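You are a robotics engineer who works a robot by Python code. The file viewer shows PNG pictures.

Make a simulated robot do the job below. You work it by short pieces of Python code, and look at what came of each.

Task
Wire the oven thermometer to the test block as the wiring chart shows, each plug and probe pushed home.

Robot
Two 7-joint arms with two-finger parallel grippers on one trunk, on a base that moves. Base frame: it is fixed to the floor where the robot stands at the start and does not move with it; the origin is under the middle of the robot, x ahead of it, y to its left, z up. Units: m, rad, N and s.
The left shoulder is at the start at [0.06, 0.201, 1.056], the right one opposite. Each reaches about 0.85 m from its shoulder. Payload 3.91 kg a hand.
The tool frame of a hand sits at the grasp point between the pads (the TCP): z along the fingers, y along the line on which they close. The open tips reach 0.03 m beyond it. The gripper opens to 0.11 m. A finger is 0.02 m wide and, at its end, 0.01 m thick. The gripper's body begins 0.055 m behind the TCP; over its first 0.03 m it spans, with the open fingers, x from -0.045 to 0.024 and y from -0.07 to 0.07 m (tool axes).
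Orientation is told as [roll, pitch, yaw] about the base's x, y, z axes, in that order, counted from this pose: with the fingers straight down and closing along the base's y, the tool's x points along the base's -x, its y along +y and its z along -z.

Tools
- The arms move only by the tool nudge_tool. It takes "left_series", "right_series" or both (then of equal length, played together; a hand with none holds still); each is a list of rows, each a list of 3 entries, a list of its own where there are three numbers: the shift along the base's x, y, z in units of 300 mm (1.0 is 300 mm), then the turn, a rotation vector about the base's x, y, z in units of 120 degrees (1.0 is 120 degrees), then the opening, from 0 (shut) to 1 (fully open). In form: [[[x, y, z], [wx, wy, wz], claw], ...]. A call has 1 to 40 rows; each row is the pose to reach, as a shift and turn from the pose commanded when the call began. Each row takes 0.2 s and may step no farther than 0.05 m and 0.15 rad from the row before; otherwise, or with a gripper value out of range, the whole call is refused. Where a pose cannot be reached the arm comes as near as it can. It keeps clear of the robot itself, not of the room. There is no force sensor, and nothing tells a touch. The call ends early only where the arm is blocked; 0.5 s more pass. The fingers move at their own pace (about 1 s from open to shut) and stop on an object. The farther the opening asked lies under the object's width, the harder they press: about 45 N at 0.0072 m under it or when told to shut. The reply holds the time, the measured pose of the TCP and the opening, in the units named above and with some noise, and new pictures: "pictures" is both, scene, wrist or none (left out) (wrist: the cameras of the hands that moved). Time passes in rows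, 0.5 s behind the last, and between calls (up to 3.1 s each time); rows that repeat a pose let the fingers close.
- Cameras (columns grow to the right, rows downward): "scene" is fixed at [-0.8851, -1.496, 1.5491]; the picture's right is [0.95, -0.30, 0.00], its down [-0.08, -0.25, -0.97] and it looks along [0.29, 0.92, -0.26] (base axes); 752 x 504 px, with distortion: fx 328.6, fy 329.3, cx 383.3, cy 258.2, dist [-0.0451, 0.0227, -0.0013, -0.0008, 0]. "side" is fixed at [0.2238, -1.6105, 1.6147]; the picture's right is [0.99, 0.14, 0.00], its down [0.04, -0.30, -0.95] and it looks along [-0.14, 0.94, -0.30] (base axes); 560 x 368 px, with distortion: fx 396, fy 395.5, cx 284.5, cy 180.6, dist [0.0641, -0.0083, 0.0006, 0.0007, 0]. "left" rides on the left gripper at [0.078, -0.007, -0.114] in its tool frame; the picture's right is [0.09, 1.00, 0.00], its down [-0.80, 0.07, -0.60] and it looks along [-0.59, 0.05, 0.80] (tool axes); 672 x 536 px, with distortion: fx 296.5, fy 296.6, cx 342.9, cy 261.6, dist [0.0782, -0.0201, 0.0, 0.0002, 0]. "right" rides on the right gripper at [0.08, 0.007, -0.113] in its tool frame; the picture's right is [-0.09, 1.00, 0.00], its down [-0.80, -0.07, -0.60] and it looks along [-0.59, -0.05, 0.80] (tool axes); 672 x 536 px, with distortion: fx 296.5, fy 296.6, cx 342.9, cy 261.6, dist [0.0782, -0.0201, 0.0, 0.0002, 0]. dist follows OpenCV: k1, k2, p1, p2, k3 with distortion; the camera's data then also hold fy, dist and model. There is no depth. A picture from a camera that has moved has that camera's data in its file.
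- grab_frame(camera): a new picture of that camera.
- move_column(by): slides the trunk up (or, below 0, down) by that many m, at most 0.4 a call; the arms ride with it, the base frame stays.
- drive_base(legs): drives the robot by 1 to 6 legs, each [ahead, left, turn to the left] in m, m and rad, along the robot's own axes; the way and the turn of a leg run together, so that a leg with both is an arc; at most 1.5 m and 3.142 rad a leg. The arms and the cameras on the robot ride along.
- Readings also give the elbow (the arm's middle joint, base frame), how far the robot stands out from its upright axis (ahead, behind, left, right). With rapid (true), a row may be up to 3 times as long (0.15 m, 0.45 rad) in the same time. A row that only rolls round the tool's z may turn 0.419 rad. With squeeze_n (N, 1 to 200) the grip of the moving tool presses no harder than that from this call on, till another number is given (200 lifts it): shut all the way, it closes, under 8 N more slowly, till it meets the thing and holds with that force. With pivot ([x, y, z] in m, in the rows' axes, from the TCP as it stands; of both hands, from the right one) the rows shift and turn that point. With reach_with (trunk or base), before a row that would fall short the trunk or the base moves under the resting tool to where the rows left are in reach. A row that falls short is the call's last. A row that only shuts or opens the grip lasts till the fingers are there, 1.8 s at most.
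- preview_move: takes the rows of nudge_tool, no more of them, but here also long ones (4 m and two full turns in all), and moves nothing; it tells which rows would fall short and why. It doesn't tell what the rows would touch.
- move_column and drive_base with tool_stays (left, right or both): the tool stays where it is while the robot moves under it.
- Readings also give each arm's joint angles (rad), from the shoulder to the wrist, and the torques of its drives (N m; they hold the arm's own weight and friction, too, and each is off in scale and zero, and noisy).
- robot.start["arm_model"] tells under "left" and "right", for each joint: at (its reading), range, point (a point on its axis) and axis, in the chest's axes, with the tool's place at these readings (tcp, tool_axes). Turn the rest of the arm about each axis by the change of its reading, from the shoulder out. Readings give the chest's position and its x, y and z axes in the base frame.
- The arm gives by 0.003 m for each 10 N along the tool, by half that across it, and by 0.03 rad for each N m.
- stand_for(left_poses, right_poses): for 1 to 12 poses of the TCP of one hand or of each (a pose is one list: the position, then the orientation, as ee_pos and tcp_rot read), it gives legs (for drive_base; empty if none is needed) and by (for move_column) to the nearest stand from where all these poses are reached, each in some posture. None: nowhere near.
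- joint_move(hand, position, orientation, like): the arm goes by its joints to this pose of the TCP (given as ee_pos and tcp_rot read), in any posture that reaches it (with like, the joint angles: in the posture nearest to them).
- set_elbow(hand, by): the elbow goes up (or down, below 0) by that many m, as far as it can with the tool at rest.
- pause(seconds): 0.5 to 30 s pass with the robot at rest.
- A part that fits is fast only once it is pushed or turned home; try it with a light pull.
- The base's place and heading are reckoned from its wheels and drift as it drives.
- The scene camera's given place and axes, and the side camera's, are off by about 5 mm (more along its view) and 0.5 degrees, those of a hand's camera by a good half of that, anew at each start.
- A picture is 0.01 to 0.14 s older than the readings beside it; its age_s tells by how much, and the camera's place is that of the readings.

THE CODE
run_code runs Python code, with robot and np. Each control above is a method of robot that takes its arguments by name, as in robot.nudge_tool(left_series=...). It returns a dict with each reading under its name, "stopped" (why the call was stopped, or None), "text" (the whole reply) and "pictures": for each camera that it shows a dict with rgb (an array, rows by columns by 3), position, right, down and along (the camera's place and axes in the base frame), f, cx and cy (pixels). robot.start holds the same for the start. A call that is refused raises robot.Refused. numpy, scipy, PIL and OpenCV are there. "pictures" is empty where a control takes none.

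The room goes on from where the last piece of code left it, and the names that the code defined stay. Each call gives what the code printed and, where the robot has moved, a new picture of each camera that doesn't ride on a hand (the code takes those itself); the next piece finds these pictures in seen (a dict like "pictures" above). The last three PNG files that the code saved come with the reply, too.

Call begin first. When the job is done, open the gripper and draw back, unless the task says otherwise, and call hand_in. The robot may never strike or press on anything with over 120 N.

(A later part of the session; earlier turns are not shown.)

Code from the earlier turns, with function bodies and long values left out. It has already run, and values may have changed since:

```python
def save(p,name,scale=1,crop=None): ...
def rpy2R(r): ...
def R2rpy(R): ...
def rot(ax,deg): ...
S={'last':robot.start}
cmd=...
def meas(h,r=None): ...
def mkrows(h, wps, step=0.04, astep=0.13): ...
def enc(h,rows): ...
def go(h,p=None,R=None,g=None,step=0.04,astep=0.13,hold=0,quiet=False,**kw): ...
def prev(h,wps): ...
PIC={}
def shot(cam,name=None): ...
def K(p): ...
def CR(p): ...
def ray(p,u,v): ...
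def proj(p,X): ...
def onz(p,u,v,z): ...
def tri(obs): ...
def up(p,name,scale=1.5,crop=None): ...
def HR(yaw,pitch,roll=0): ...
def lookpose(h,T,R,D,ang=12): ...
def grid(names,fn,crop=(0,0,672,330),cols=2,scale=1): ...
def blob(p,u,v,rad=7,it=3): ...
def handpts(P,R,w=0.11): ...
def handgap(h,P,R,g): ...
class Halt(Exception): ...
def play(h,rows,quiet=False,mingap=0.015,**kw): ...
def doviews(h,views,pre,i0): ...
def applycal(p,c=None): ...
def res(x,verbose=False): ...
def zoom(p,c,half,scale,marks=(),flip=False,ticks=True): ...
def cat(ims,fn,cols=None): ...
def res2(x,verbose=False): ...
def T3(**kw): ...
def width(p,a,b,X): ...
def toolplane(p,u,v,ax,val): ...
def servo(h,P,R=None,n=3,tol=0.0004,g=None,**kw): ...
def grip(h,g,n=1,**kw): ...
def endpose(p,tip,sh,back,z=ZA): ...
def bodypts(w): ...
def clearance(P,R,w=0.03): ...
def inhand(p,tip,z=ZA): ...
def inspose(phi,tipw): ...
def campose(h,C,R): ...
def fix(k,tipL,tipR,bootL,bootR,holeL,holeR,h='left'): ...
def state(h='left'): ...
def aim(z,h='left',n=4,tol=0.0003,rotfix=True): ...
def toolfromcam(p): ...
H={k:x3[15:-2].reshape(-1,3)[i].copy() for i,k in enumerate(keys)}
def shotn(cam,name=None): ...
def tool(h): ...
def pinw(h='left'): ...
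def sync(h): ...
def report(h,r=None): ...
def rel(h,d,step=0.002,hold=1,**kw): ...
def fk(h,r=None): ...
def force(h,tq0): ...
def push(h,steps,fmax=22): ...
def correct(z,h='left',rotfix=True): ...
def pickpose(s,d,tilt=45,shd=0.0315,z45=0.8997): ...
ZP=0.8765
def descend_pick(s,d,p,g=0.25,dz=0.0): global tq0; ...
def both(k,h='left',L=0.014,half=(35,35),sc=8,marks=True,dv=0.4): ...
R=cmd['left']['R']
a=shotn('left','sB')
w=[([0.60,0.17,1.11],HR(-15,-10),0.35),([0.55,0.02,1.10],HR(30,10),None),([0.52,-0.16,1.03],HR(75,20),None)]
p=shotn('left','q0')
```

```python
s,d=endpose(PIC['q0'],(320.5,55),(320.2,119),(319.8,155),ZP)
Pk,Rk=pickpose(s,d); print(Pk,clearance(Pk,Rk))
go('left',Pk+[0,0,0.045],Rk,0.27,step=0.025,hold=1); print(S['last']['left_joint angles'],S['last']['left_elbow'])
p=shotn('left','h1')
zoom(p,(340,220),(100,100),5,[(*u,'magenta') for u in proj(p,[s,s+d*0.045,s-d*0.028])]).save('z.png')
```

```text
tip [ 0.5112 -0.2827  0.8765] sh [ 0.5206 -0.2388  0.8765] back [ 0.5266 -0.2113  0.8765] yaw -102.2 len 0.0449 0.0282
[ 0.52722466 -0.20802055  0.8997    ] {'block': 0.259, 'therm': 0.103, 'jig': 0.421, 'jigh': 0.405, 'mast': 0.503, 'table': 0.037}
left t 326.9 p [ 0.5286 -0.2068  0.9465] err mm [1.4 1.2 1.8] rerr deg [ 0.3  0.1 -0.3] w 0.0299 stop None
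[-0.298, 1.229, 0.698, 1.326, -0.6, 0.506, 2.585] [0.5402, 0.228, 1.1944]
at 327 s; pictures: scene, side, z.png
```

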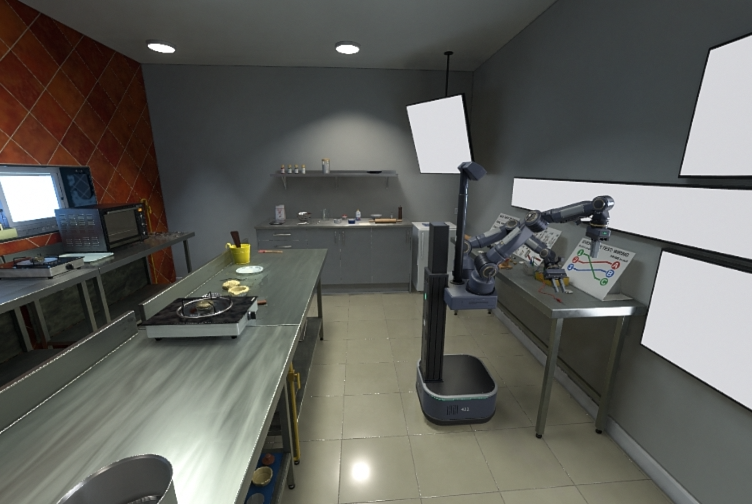

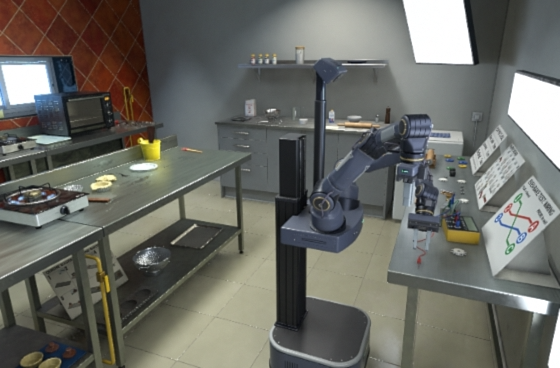

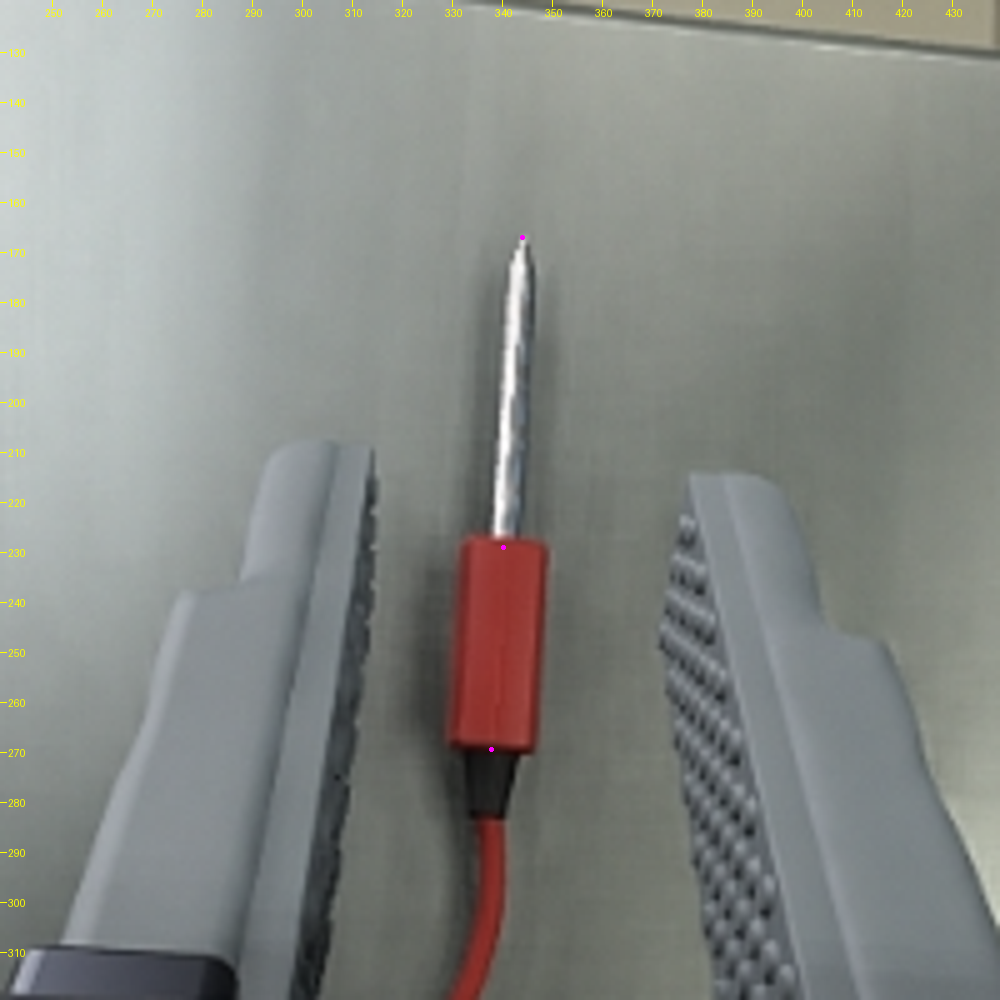

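```python
s,d=endpose(PIC['h1'],(344.2,166),(340.4,228.4),(337.6,269),ZP)
descend_pick(s,d,PIC['h1'],g=0.24,dz=-0.0006)
q0=shotn('left','h6')
grip('left',0.0); grip('left',0.0,2)
q=shotn('left','h7')
go('left',cmd['left']['p']+[0,0,0.03],step=0.01,hold=1)
q2=shotn('left','h8')
cat([zoom(a,(345,215),(55,95),4) for a in(q0,q,q2)],'z.png')
```

```text
tip [ 0.5108 -0.2834  0.8765] sh [ 0.5204 -0.2392  0.8765] back [ 0.5266 -0.2117  0.8765] yaw -102.4 len 0.0453 0.0282
left t 328.2 p [ 0.5271 -0.209   0.9109] err mm [ 1.3  0.6 -0.2] rerr deg [ 0.2 -0.3 -0.1] w 0.0262 stop None
left t 328.9 p [ 0.5271 -0.2083  0.9016] err mm [ 1.3  1.3 -0.5] rerr deg [ 0.3 -0.3  0. ] w 0.0262 stop None
left t 329.8 p [ 0.5281 -0.2094  0.8986] err mm [ 2.3  0.3 -0.5] rerr deg [ 0.2 -0.3 -0.1] w 0.0262 stop None
F [-0.3  0.7  0.8]
left t 330.8 p [ 0.5283 -0.2093  0.8986] err mm [ 2.5  0.3 -0.5] rerr deg [ 0.3 -0.2 -0.1] w 0.0112 stop None
left t 331.3 p [ 0.5283 -0.2093  0.8987] err mm [ 2.5  0.3 -0.4] rerr deg [ 0.3 -0.2 -0.1] w 0.0112 stop None
left t 332.5 p [ 0.5285 -0.2097  0.9285] err mm [ 2.7 -0.  -0.6] rerr deg [ 0.2 -0.2  0. ] w 0.0112 stop None
at 333 s; pictures: scene, side, z.png
```

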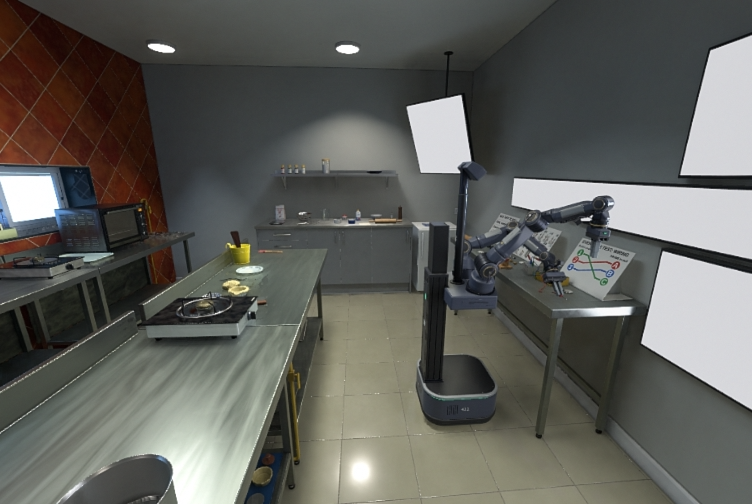

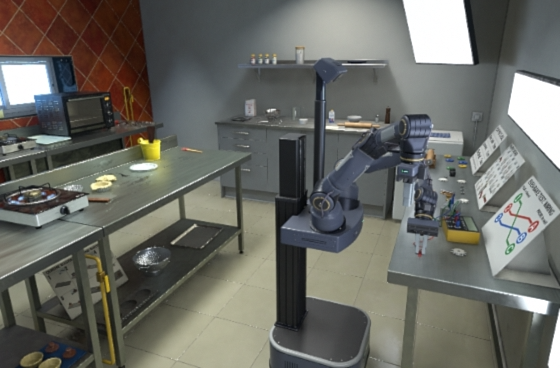

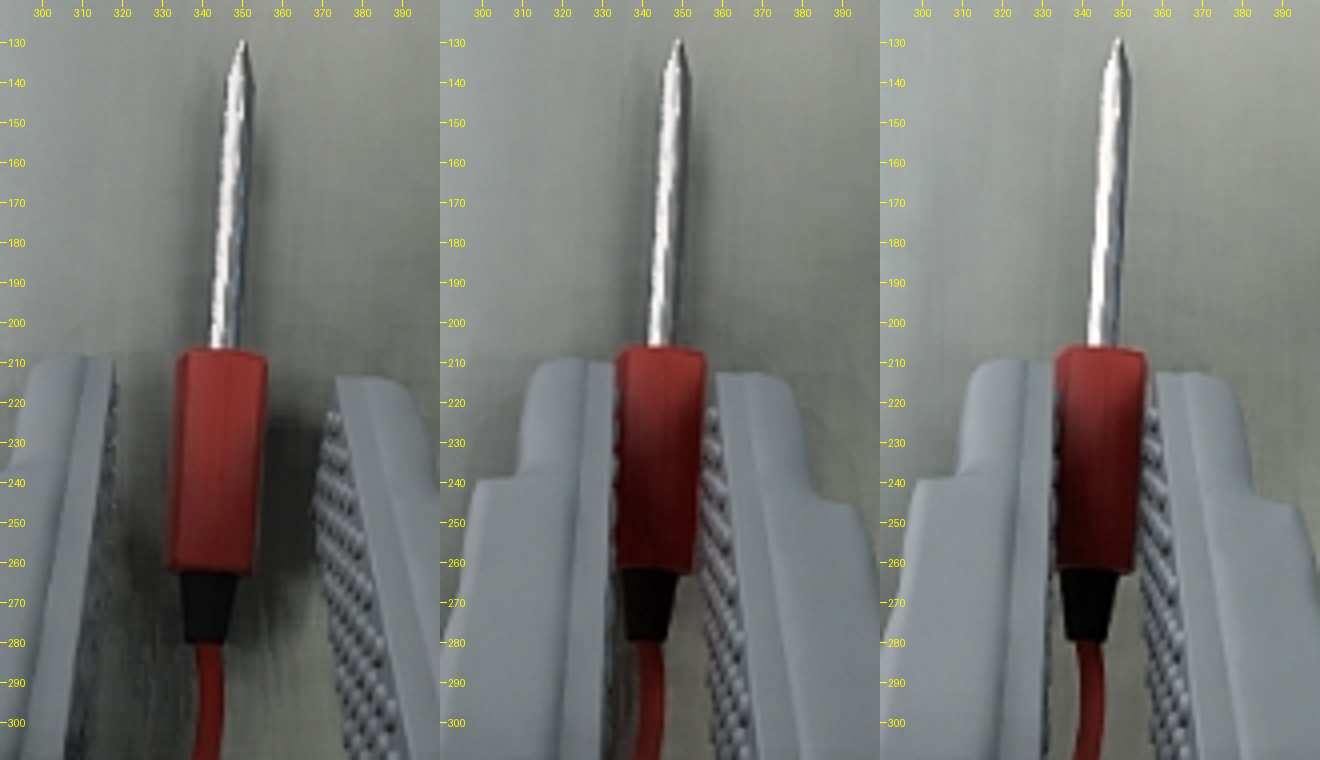

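```python
IH={}; IH['tip'],IH['d']=inhand(PIC['h7'],(349.2,128),ZP); print(IH)
for PHI in(-15,-8,0):
    Pi,Ri=inspose(PHI,H['A']+[0,0,-0.05]); print(PHI,Pi,clearance(Pi,Ri))
w=[([0.52,-0.16,0.975],HR(62,35),None),([0.50,-0.04,1.01],HR(20,15),None),([0.53,0.08,1.02],HR(-10,0),None),([0.59,0.19,1.04],HR(-8,-28),None)]
play('left',mkrows('left',w,0.02,0.1))
go('right',[0.52,-0.2,1.16],HR(10,-10))
go('right',[0.60,-0.08,1.15],HR(25,-15),hold=1)
p=shotn('right'); save(p,'r.png',2,(0,0,672,340))
p=shotn('left'); save(p,'l.png',1.5,(0,0,672,340))
```

```text
{'tip': array([ 0.0388052 , -0.00028346,  0.06954575]), 'd': array([ 7.11253588e-01, -1.75804639e-05,  7.02935511e-01])}
-15 [0.75336149 0.30940728 0.95765354] {'block': 0.057, 'therm': 0.133, 'jig': 0.071, 'jigh': 0.019, 'mast': 0.089, 'table': 0.09}
-8 [0.75278765 0.30675955 0.95765354] {'block': 0.053, 'therm': 0.123, 'jig': 0.077, 'jigh': 0.037, 'mast': 0.102, 'table': 0.09}
0 [0.75253247 0.30367444 0.95765354] {'block': 0.049, 'therm': 0.113, 'jig': 0.089, 'jigh': 0.033, 'mast': 0.114, 'table': 0.09}
left t 338.5 p [0.5907 0.19   1.0399] err mm [ 0.7  0.  -0.1] rerr deg [-0.   0.3 -0. ] w 0.0113 stop None
right t 340.7 p [ 0.5215 -0.1979  1.1604] err mm [1.5 2.1 0.4] rerr deg [ 0.  -0.1  0.1] w 0.0111 stop None
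right t 342.7 p [ 0.6    -0.0785  1.1522] err mm [0.  1.5 2.2] rerr deg [ 0.2 -0.1  0.2] w 0.0111 stop None
at 343 s; pictures: scene, side, r.png, l.png
```

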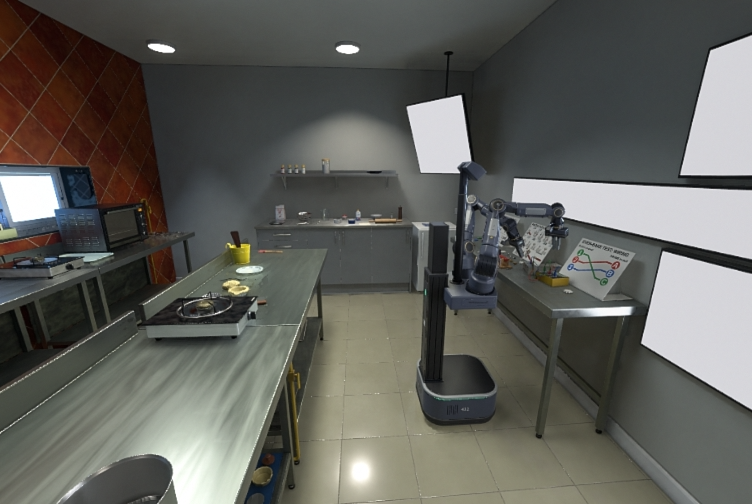

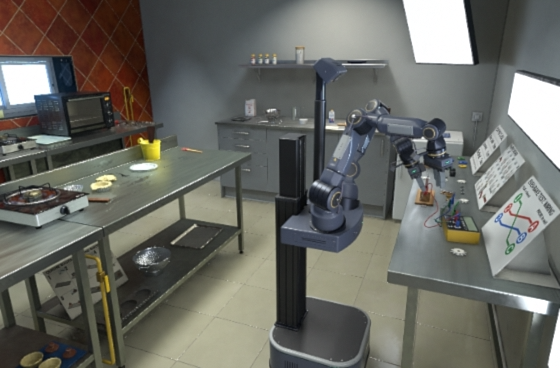

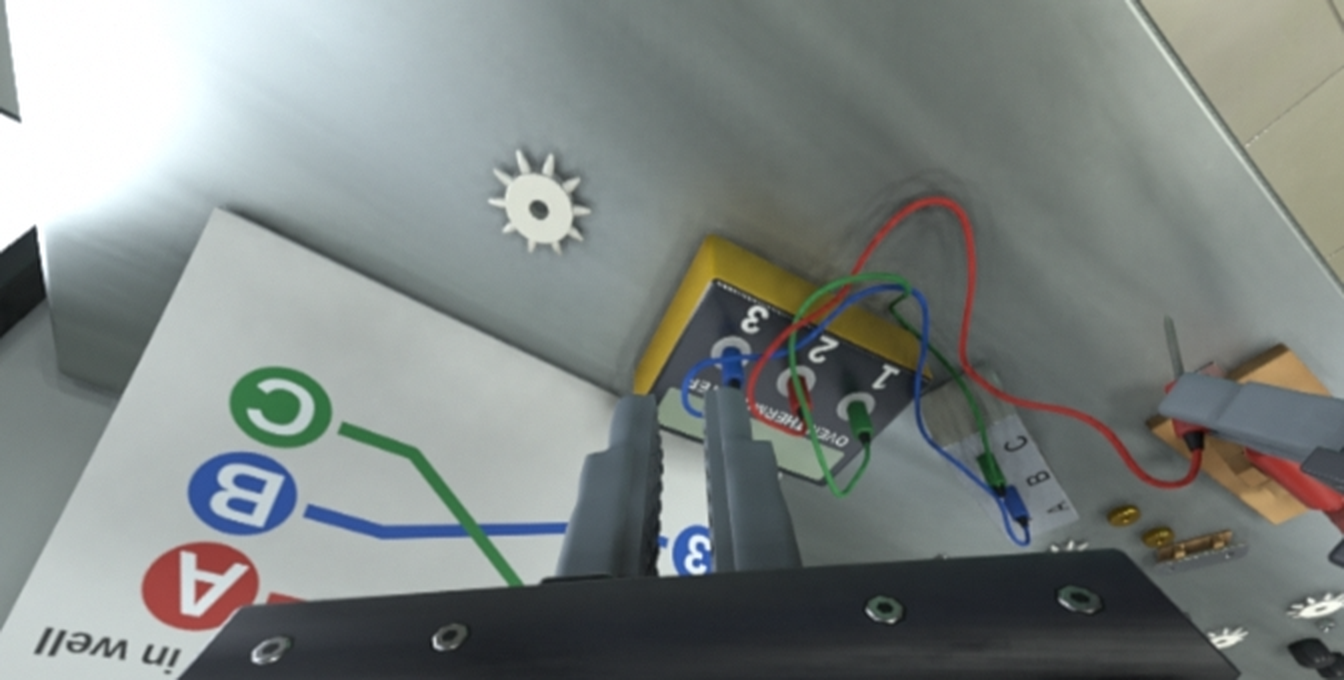

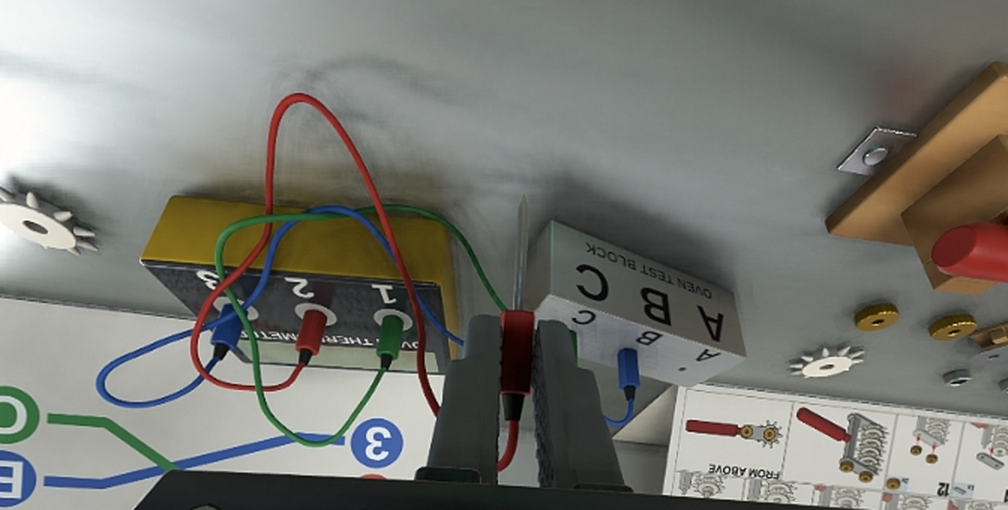

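```python
PHI=-6
Pi,Ri=inspose(PHI,H['A']+[0,0,0.022]); print(Pi,clearance(Pi,Ri),clearance(Pi-[0,0,0.07],Ri))
w=[([0.64,0.26,1.04],HR(-6,-42),None),([0.70,0.30,1.035],Ri,None)]
print([min(clearance(np.array(a),b).values()) for a,b,_ in w])
play('left',mkrows('left',w,0.015,0.1)); print(S['last']['left_joint torques'])
go('right',[0.62,-0.02,1.15],HR(30,-22),hold=1)
p=shotn('right'); save(p,'r.png',2,(0,0,672,340))
p=shotn('left'); save(p,'l.png',1.5,(0,0,672,340))
```

```text
[0.7526835  0.30599208 1.02965354] {'block': 0.122, 'therm': 0.166, 'jig': 0.147, 'jigh': 0.08, 'mast': 0.106, 'table': 0.162} {'block': 0.053, 'therm': 0.122, 'jig': 0.081, 'jigh': 0.037, 'mast': 0.106, 'table': 0.092}
[0.125, 0.093]
left t 346.1 p [0.7019 0.2994 1.0349] err mm [ 1.9 -0.6 -0.1] rerr deg [ 0.2  0.1 -0.2] w 0.0112 stop None
[-2.28, -9.14, 4.15, -5.47, -0.37, -0.22, 0.03]
right t 347.2 p [ 0.6218 -0.0207  1.148 ] err mm [ 1.8 -0.7 -2. ] rerr deg [-0.   0.   0.1] w 0.0111 stop None
at 347 s; pictures: scene, side, r.png, l.png
```

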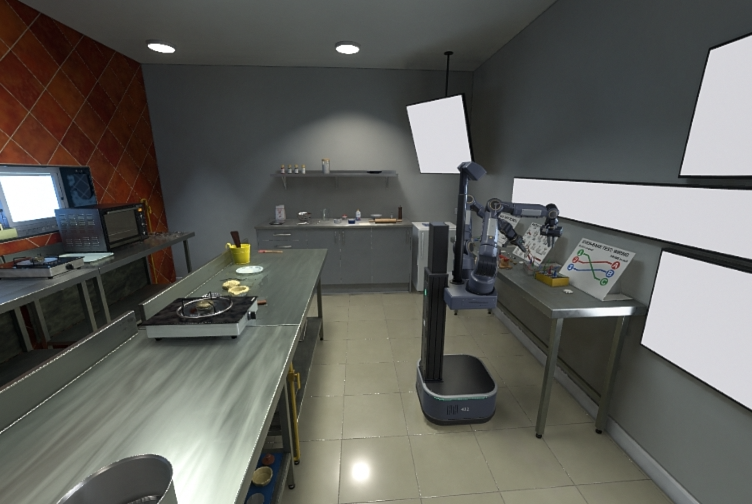

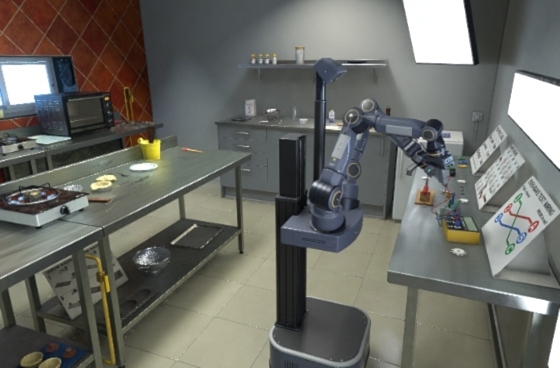

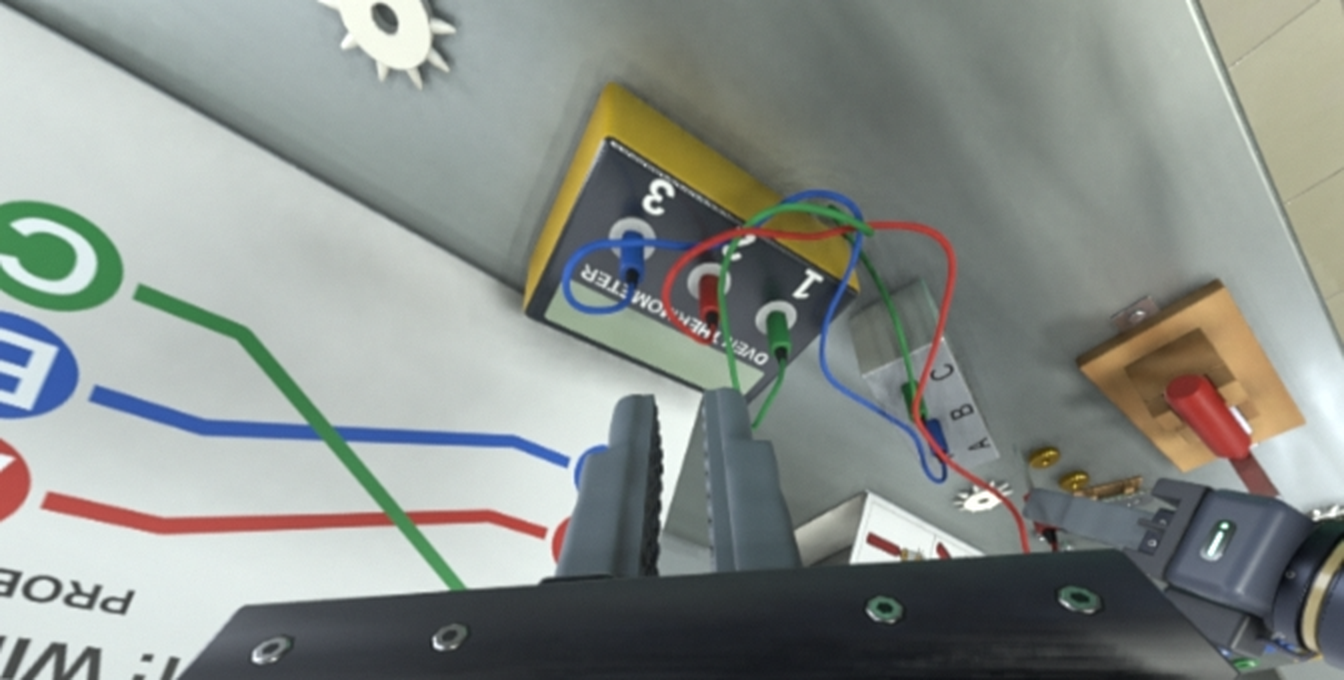

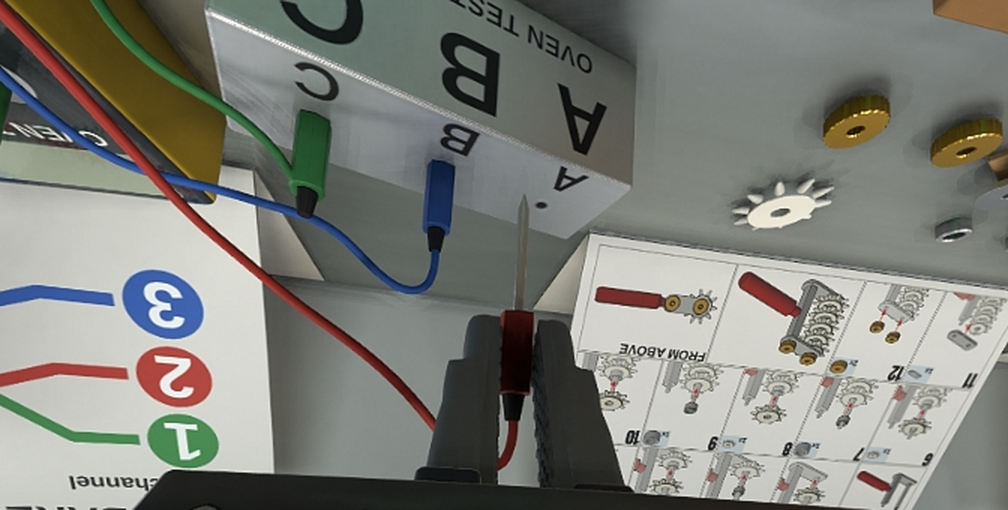

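```python
go('left',Pi,Ri,step=0.012)
Pi,Ri=inspose(PHI,H['A']+[0,0,0.012])
go('left',Pi,Ri,step=0.01,hold=1); print(S['last']['left_joint torques'])
R=HR(50,-45); P=campose('right',[0.715,0.075,1.11],R); print(P,handgap('right',P,R,0.1),clearance(P,R))
prev('right',[([0.72,0.06,1.13],HR(42,-38)),(P,R)])
go('right',[0.72,0.06,1.13],HR(42,-38))
go('right',P,R,hold=2)
both('A',L=0.045,half=(40,95),sc=6,dv=0.85); save(PIC['R'],'r.png',1.5,(0,0,672,340)); save(PIC['L'],'l.png',1.5,(0,0,672,340))
```

```text
left t 348.7 p [0.7533 0.3052 1.0293] err mm [ 0.6 -0.8 -0.3] rerr deg [ 0.1 -0.2 -0.2] w 0.0112 stop None
left t 349.5 p [0.7534 0.3052 1.0191] err mm [ 0.7 -0.8 -0.6] rerr deg [-0.  -0.2 -0.2] w 0.0112 stop None
[-2.88, -11.77, 5.13, -5.13, -0.34, -0.21, 0.0]
[0.80808457 0.1750438  1.08666548] 0.03631927096420765 {'block': 0.178, 'therm': 0.164, 'jig': 0.297, 'jigh': 0.259, 'mast': 0.296, 'table': 0.22}
every row is in reach
right t 350.7 p [0.7204 0.0597 1.1264] err mm [ 0.4 -0.3 -3.6] rerr deg [ 0.1  0.2 -0.1] w 0.0111 stop None
right t 352.1 p [0.8104 0.1761 1.0849] err mm [ 2.3  1.1 -1.8] rerr deg [-0.1 -0.1  0.1] w 0.0111 stop None
left [[349.2, 128.0], [344.1, 208.2], [351.5, 106.3]]
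right [[483.5, 62.8], [490.7, 120.6], [483.1, 47.4]]
at 352 s; pictures: scene, side, z.png, r.png, l.png
```

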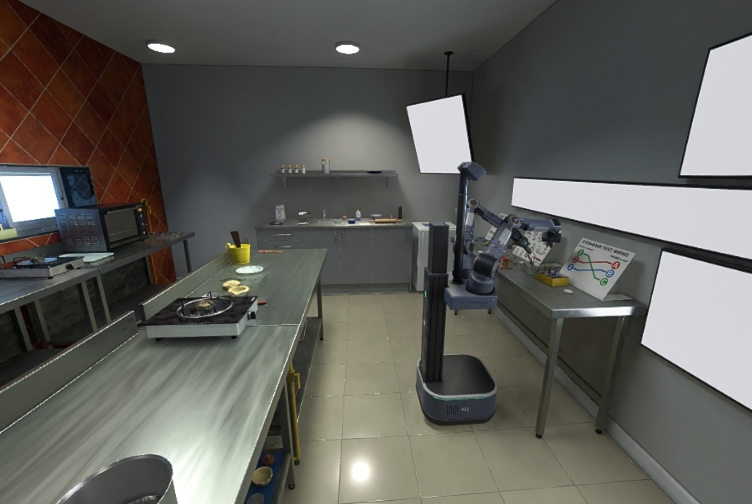

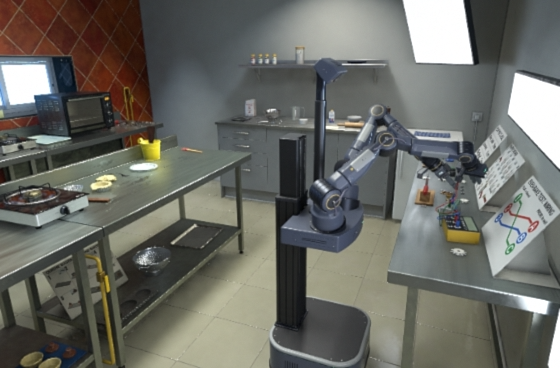

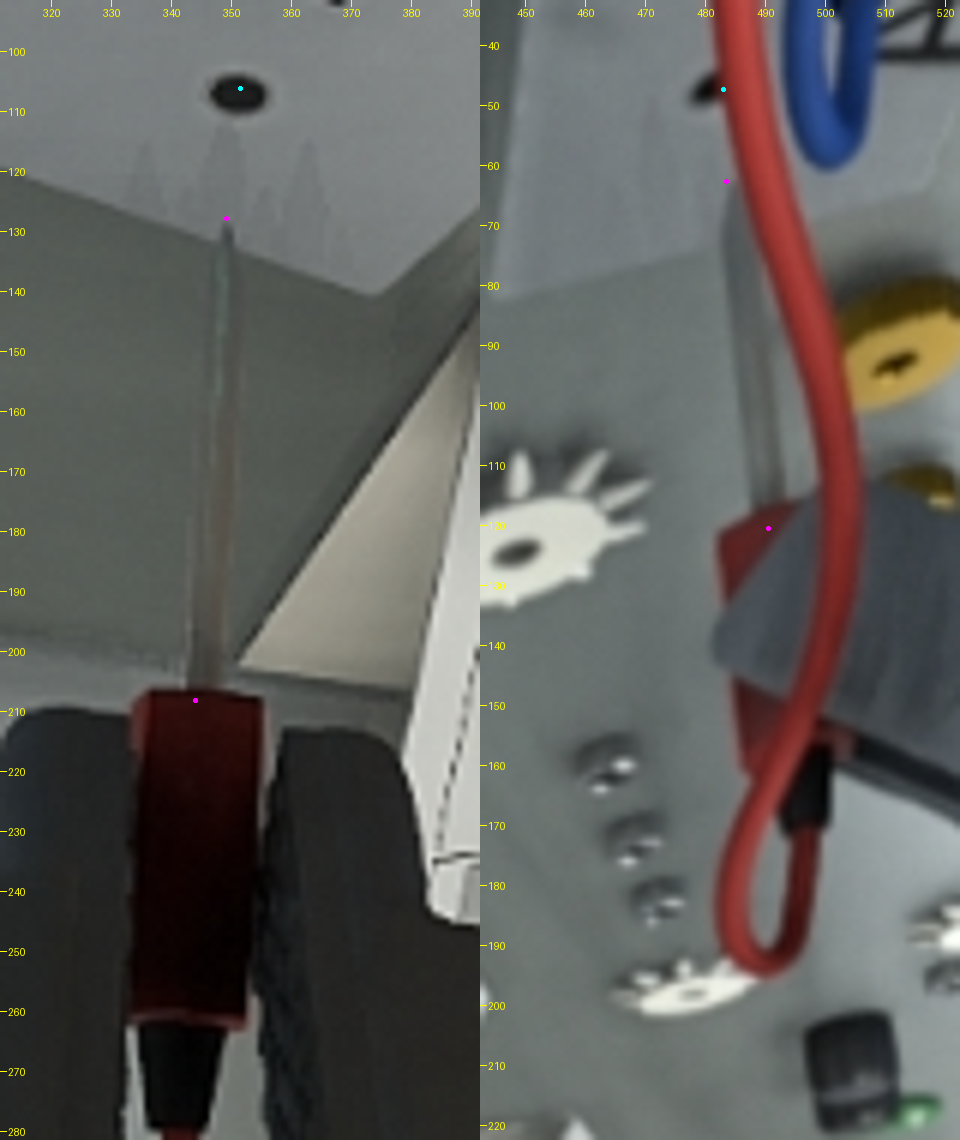

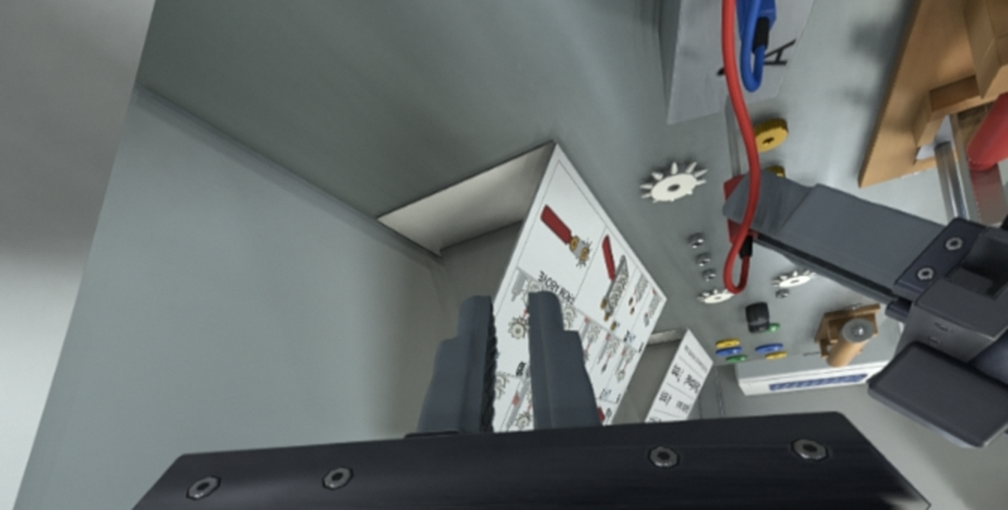

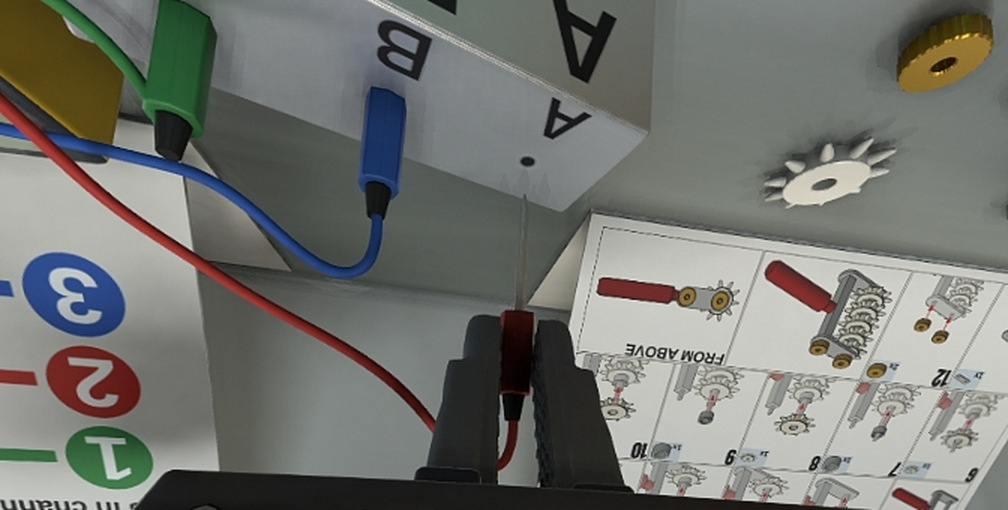

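```python
fix('A',(349.3,128.3),(484.5,63),(340.7,279.5),(496.7,171),(351.2,107.2),(481.5,46.8))
correct(0.003)
both('A',L=0.045,half=(30,45),sc=9,dv=0.7,marks=False)
```

```text
tip-hole mm [-0.89 -0.11 13.1 ] tip vs model [-0.6  0.1  0.5] hole vs model [ 1.  -0.4 -0.6] [array([0., 0.]), array([ 0., -0.])] [array([-0.2, -0.6]), array([-0.1,  0.6])]
dir deg [-0.5  -0.28] len 0.082 [array([-0.1, -0.2]), array([0. , 0.2])]
shift [  0.9   0.1 -10.1] turn [ 0.3 -0.5  0. ]
left t 353.1 p [0.7543 0.3064 1.01  ] err mm [0.7 0.3 0.5] rerr deg [ 0.1 -0.2 -0.2] w 0.0112 stop None
left [[349.3, 128.3], [344.7, 209.2], [348.1, 121.8]]
right [[482.6, 52.5], [488.7, 110.4], [481.9, 47.2]]
at 353 s; pictures: scene, side, z.png
```

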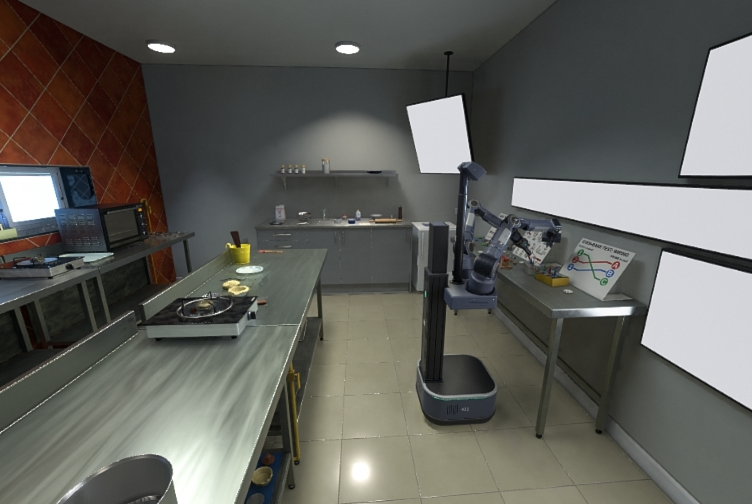

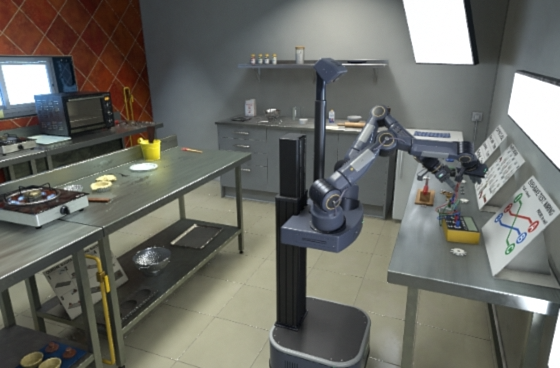

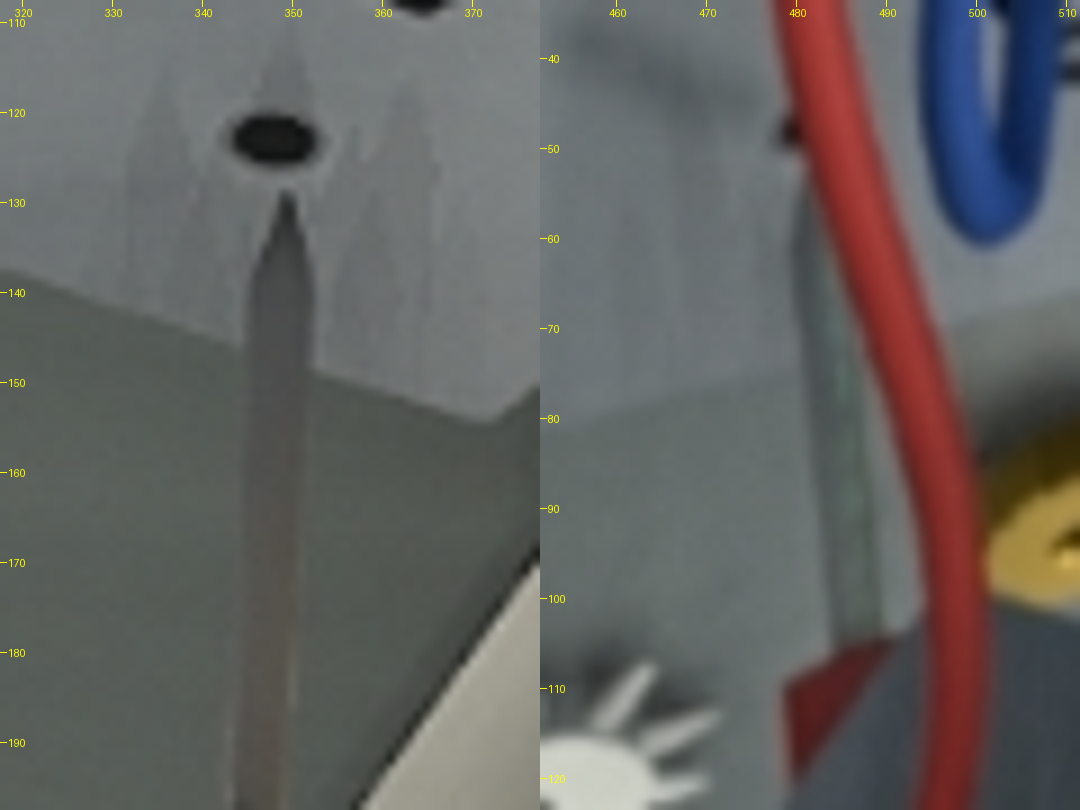

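```python
fix('A',(349.3,128.3),(481.2,51.7),None,None,(347.9,123.0),(481.7,46.8))
correct(0.002,rotfix=False)
tq0=np.array(S['last']['left_joint torques'])
push('left',[3,3,4,5,5,5],fmax=7)
both('A',L=0.045,half=(35,50),sc=8,dv=0.6,marks=False)
```

```text
tip-hole mm [0.86 0.94 2.55] tip vs model [ 0.9 -0.2 -0.8] hole vs model [ 1.2 -0.6 -0.4] [array([-0.2, -0.5]), array([-0.1,  0.4])] [array([-0.3, -0.7]), array([-0.1,  0.6])]
shift [-0.9 -0.9 -0.5] turn [ 0.2 -0.6  0. ]
left t 353.8 p [0.7538 0.3055 1.0082] err mm [ 1.1  0.4 -0.8] rerr deg [ 0.  -0.2 -0.2] w 0.0112 stop None
depth [-0.9 -0.3 -2.2] F [ 1.3 -0.1 -0.7]
depth [-0.9  0.  -5.5] F [ 1.8 -0.6 -1.1]
depth [ 0.7  0.3 -7.8] F [ 1.8 -1.5 -1. ]
depth [  0.6  -0.4 -14.5] F [ 2.7 -0.9 -2.2]
depth [  0.5   0.3 -18.8] F [ 1.9 -0.7 -0. ]
depth [ -0.3   0.6 -23.1] F [ 1.3 -1.2  0.1]
left [[349.1, 127.8], [344.5, 208.2], [345.4, 168.7]]
right [[479.0, 19.1], [484.7, 76.0], [481.4, 47.5]]
at 359 s; pictures: scene, side, z.png
```

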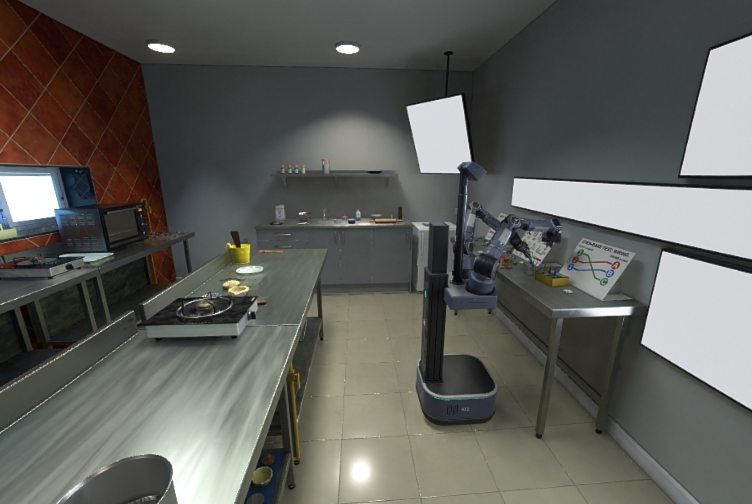

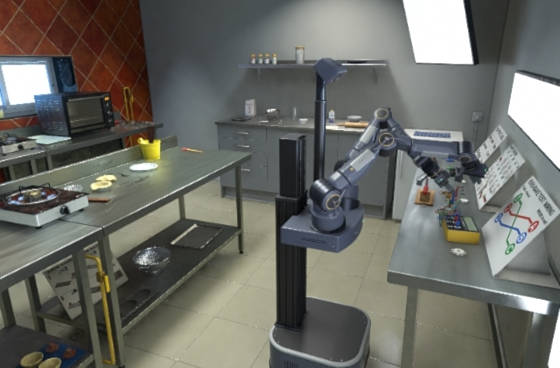

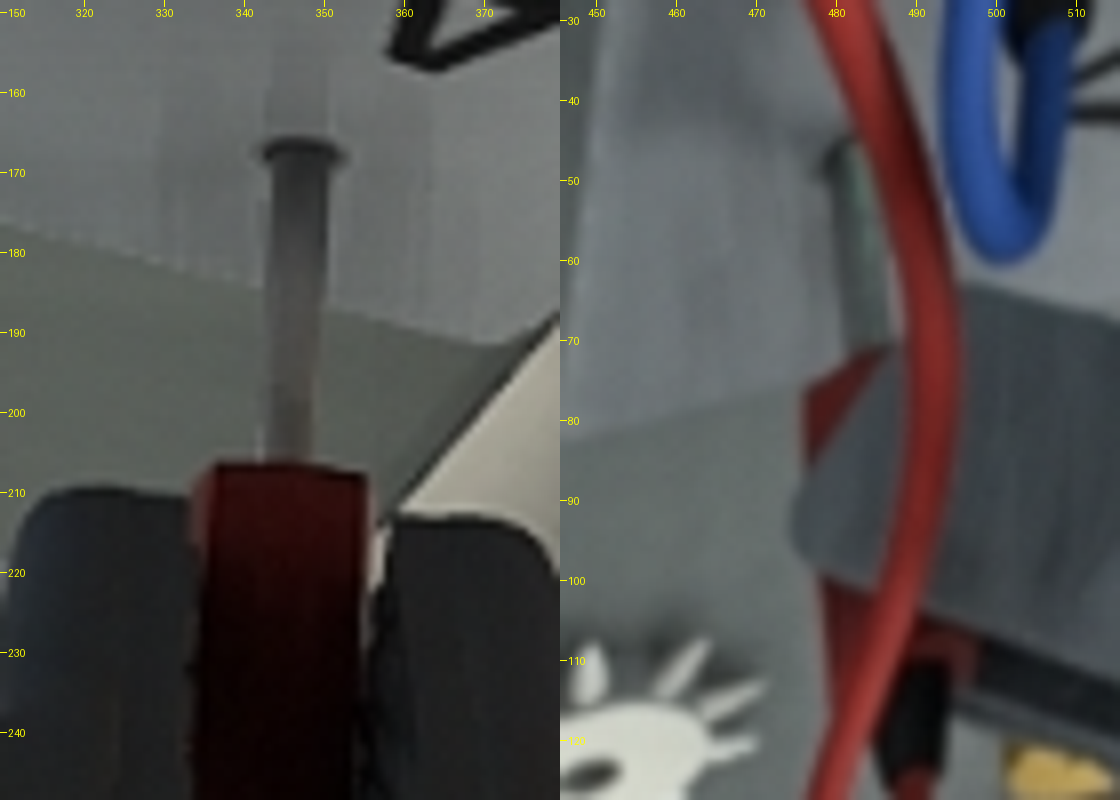

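```python
push('left',[5,5,4,3,2,2,2,2,2,1.5,1.5,1.5],fmax=15)
both('A',L=0.045,half=(45,50),sc=7,dv=0.6,marks=False); save(PIC['L'],'l.png',1.5,(0,0,672,340))
```

```text
depth [  0.4   0.3 -26.9] F [ 2.3 -1.2  2.8]
depth [ -0.3  -0.2 -31.5] F [ 2.6 -1.4  3.8]
depth [  0.5  -0.3 -34.8] F [ 1.2 -0.7  3.4]
depth [  0.6   1.5 -39.5] F [ 2.6 -0.7  3.3]
depth [ -0.2  -0.4 -41.1] F [ 1.4 -0.5  3.1]
depth [  0.2  -0.5 -42.1] F [ 3.  -0.6  3.2]
depth [  1.2  -0.5 -44.9] F [ 1.7 -0.3  2.9]
depth [  0.8  -1.  -45.7] F [ 3.3 -0.8  2.9]
depth [  0.9  -0.5 -46.2] F [ 2.3 -1.4  8.4]
depth [  0.6  -0.1 -46.7] F [ 4.4 -0.9  9.4]
depth [  1.3   0.5 -46.1] F [ 4.8 -0.9 10.7]
depth [  0.3  -0.2 -46.2] F [ 4.4 -0.4 15.2]
left [[349.1, 127.8], [344.5, 208.2], [344.3, 210.5]]
right [[473.7, -9.0], [480.6, 46.0], [480.5, 47.6]]
at 366 s; pictures: scene, side, z.png, l.png
```

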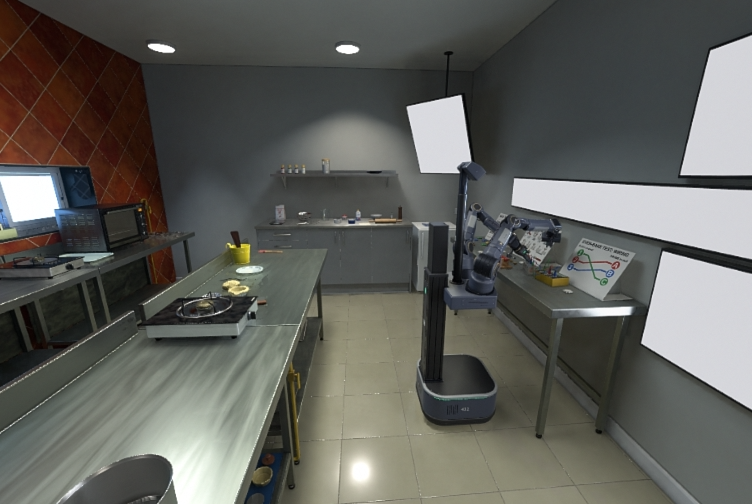

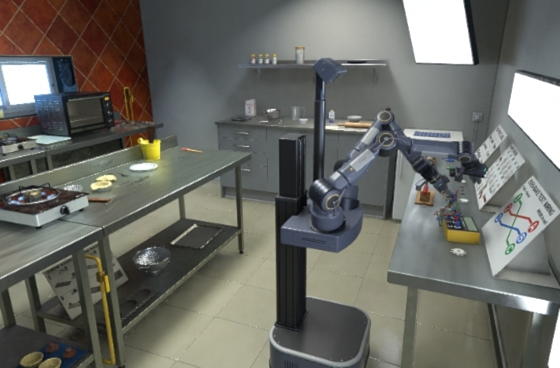

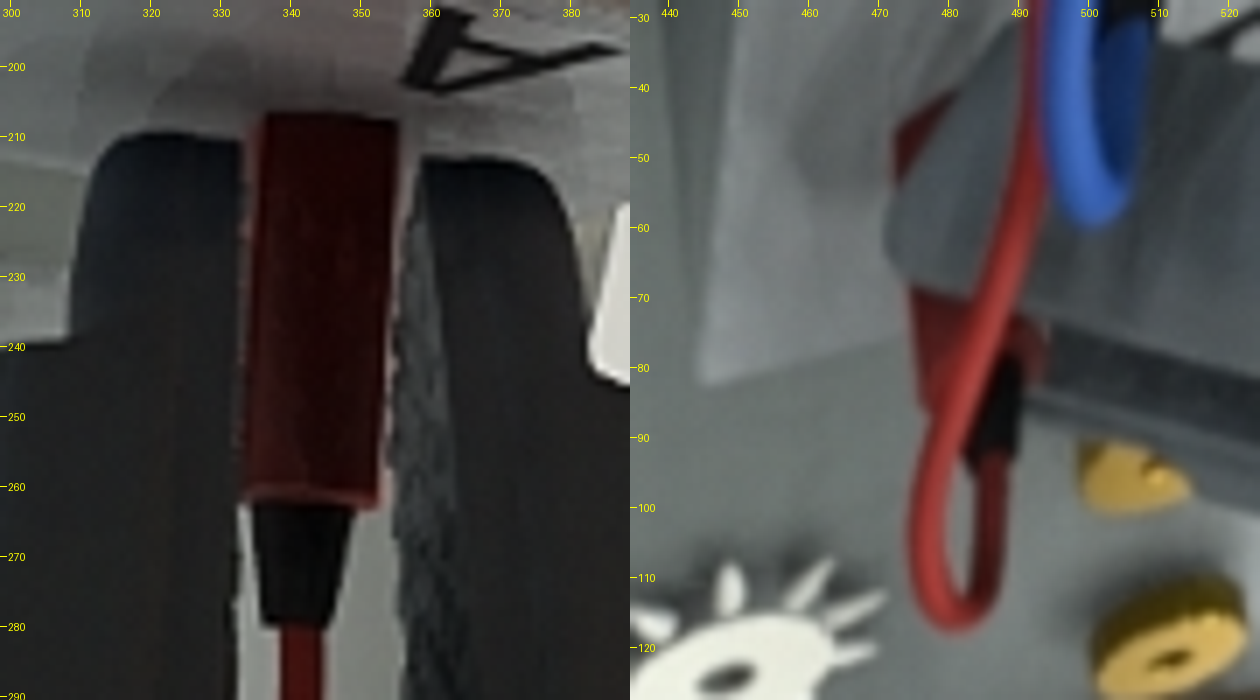

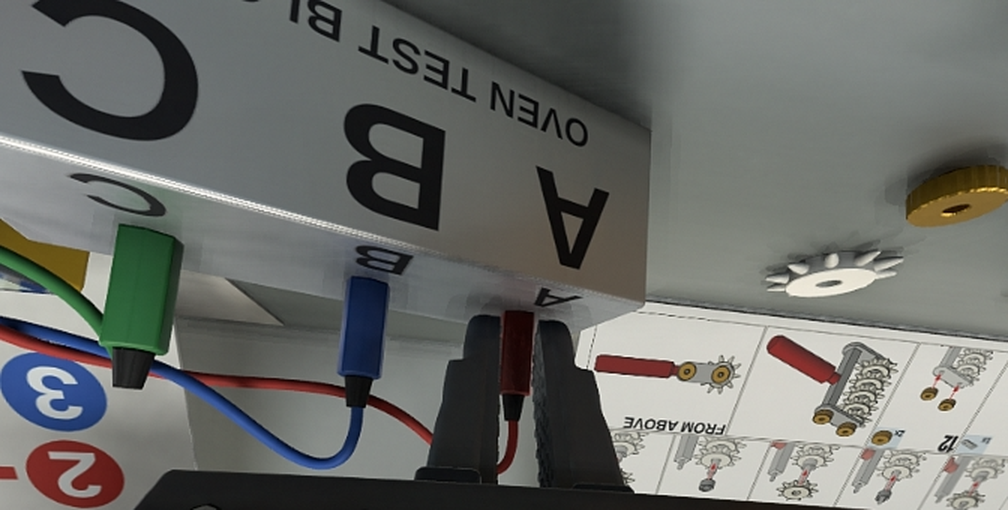

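```python
push('left',[-4,-2.5])
grip('left',0.15); grip('left',0.21)
R=cmd['left']['R']
go('left',cmd['left']['p']-R[:,2]*0.04,step=0.007,hold=1)
a=shotn('left','sA'); save(a,'l.png',2,(0,0,672,340))
p=shotn('right'); save(p,'r.png',2,(0,0,672,340))
```

```text
depth [  1.5  -0.1 -46.5] F [ 3.9 -0.8  6.7]
depth [  0.2  -1.  -47.2] F [ 4.2 -1.1  2.8]
left t 368.5 p [0.7533 0.3055 0.9574] err mm [ 0.6  0.3 -1.6] rerr deg [-0.2 -0.  -0.3] w 0.0159 stop None
left t 369.3 p [0.7532 0.3053 0.9574] err mm [ 0.5  0.2 -1.6] rerr deg [ 0.2 -0.1 -0.3] w 0.0231 stop None
left t 370.9 p [0.7251 0.3081 0.9861] err mm [ 0.6  0.  -1.1] rerr deg [ 0.1 -0.2 -0.2] w 0.0231 stop None
at 371 s; pictures: scene, side, l.png, r.png
```

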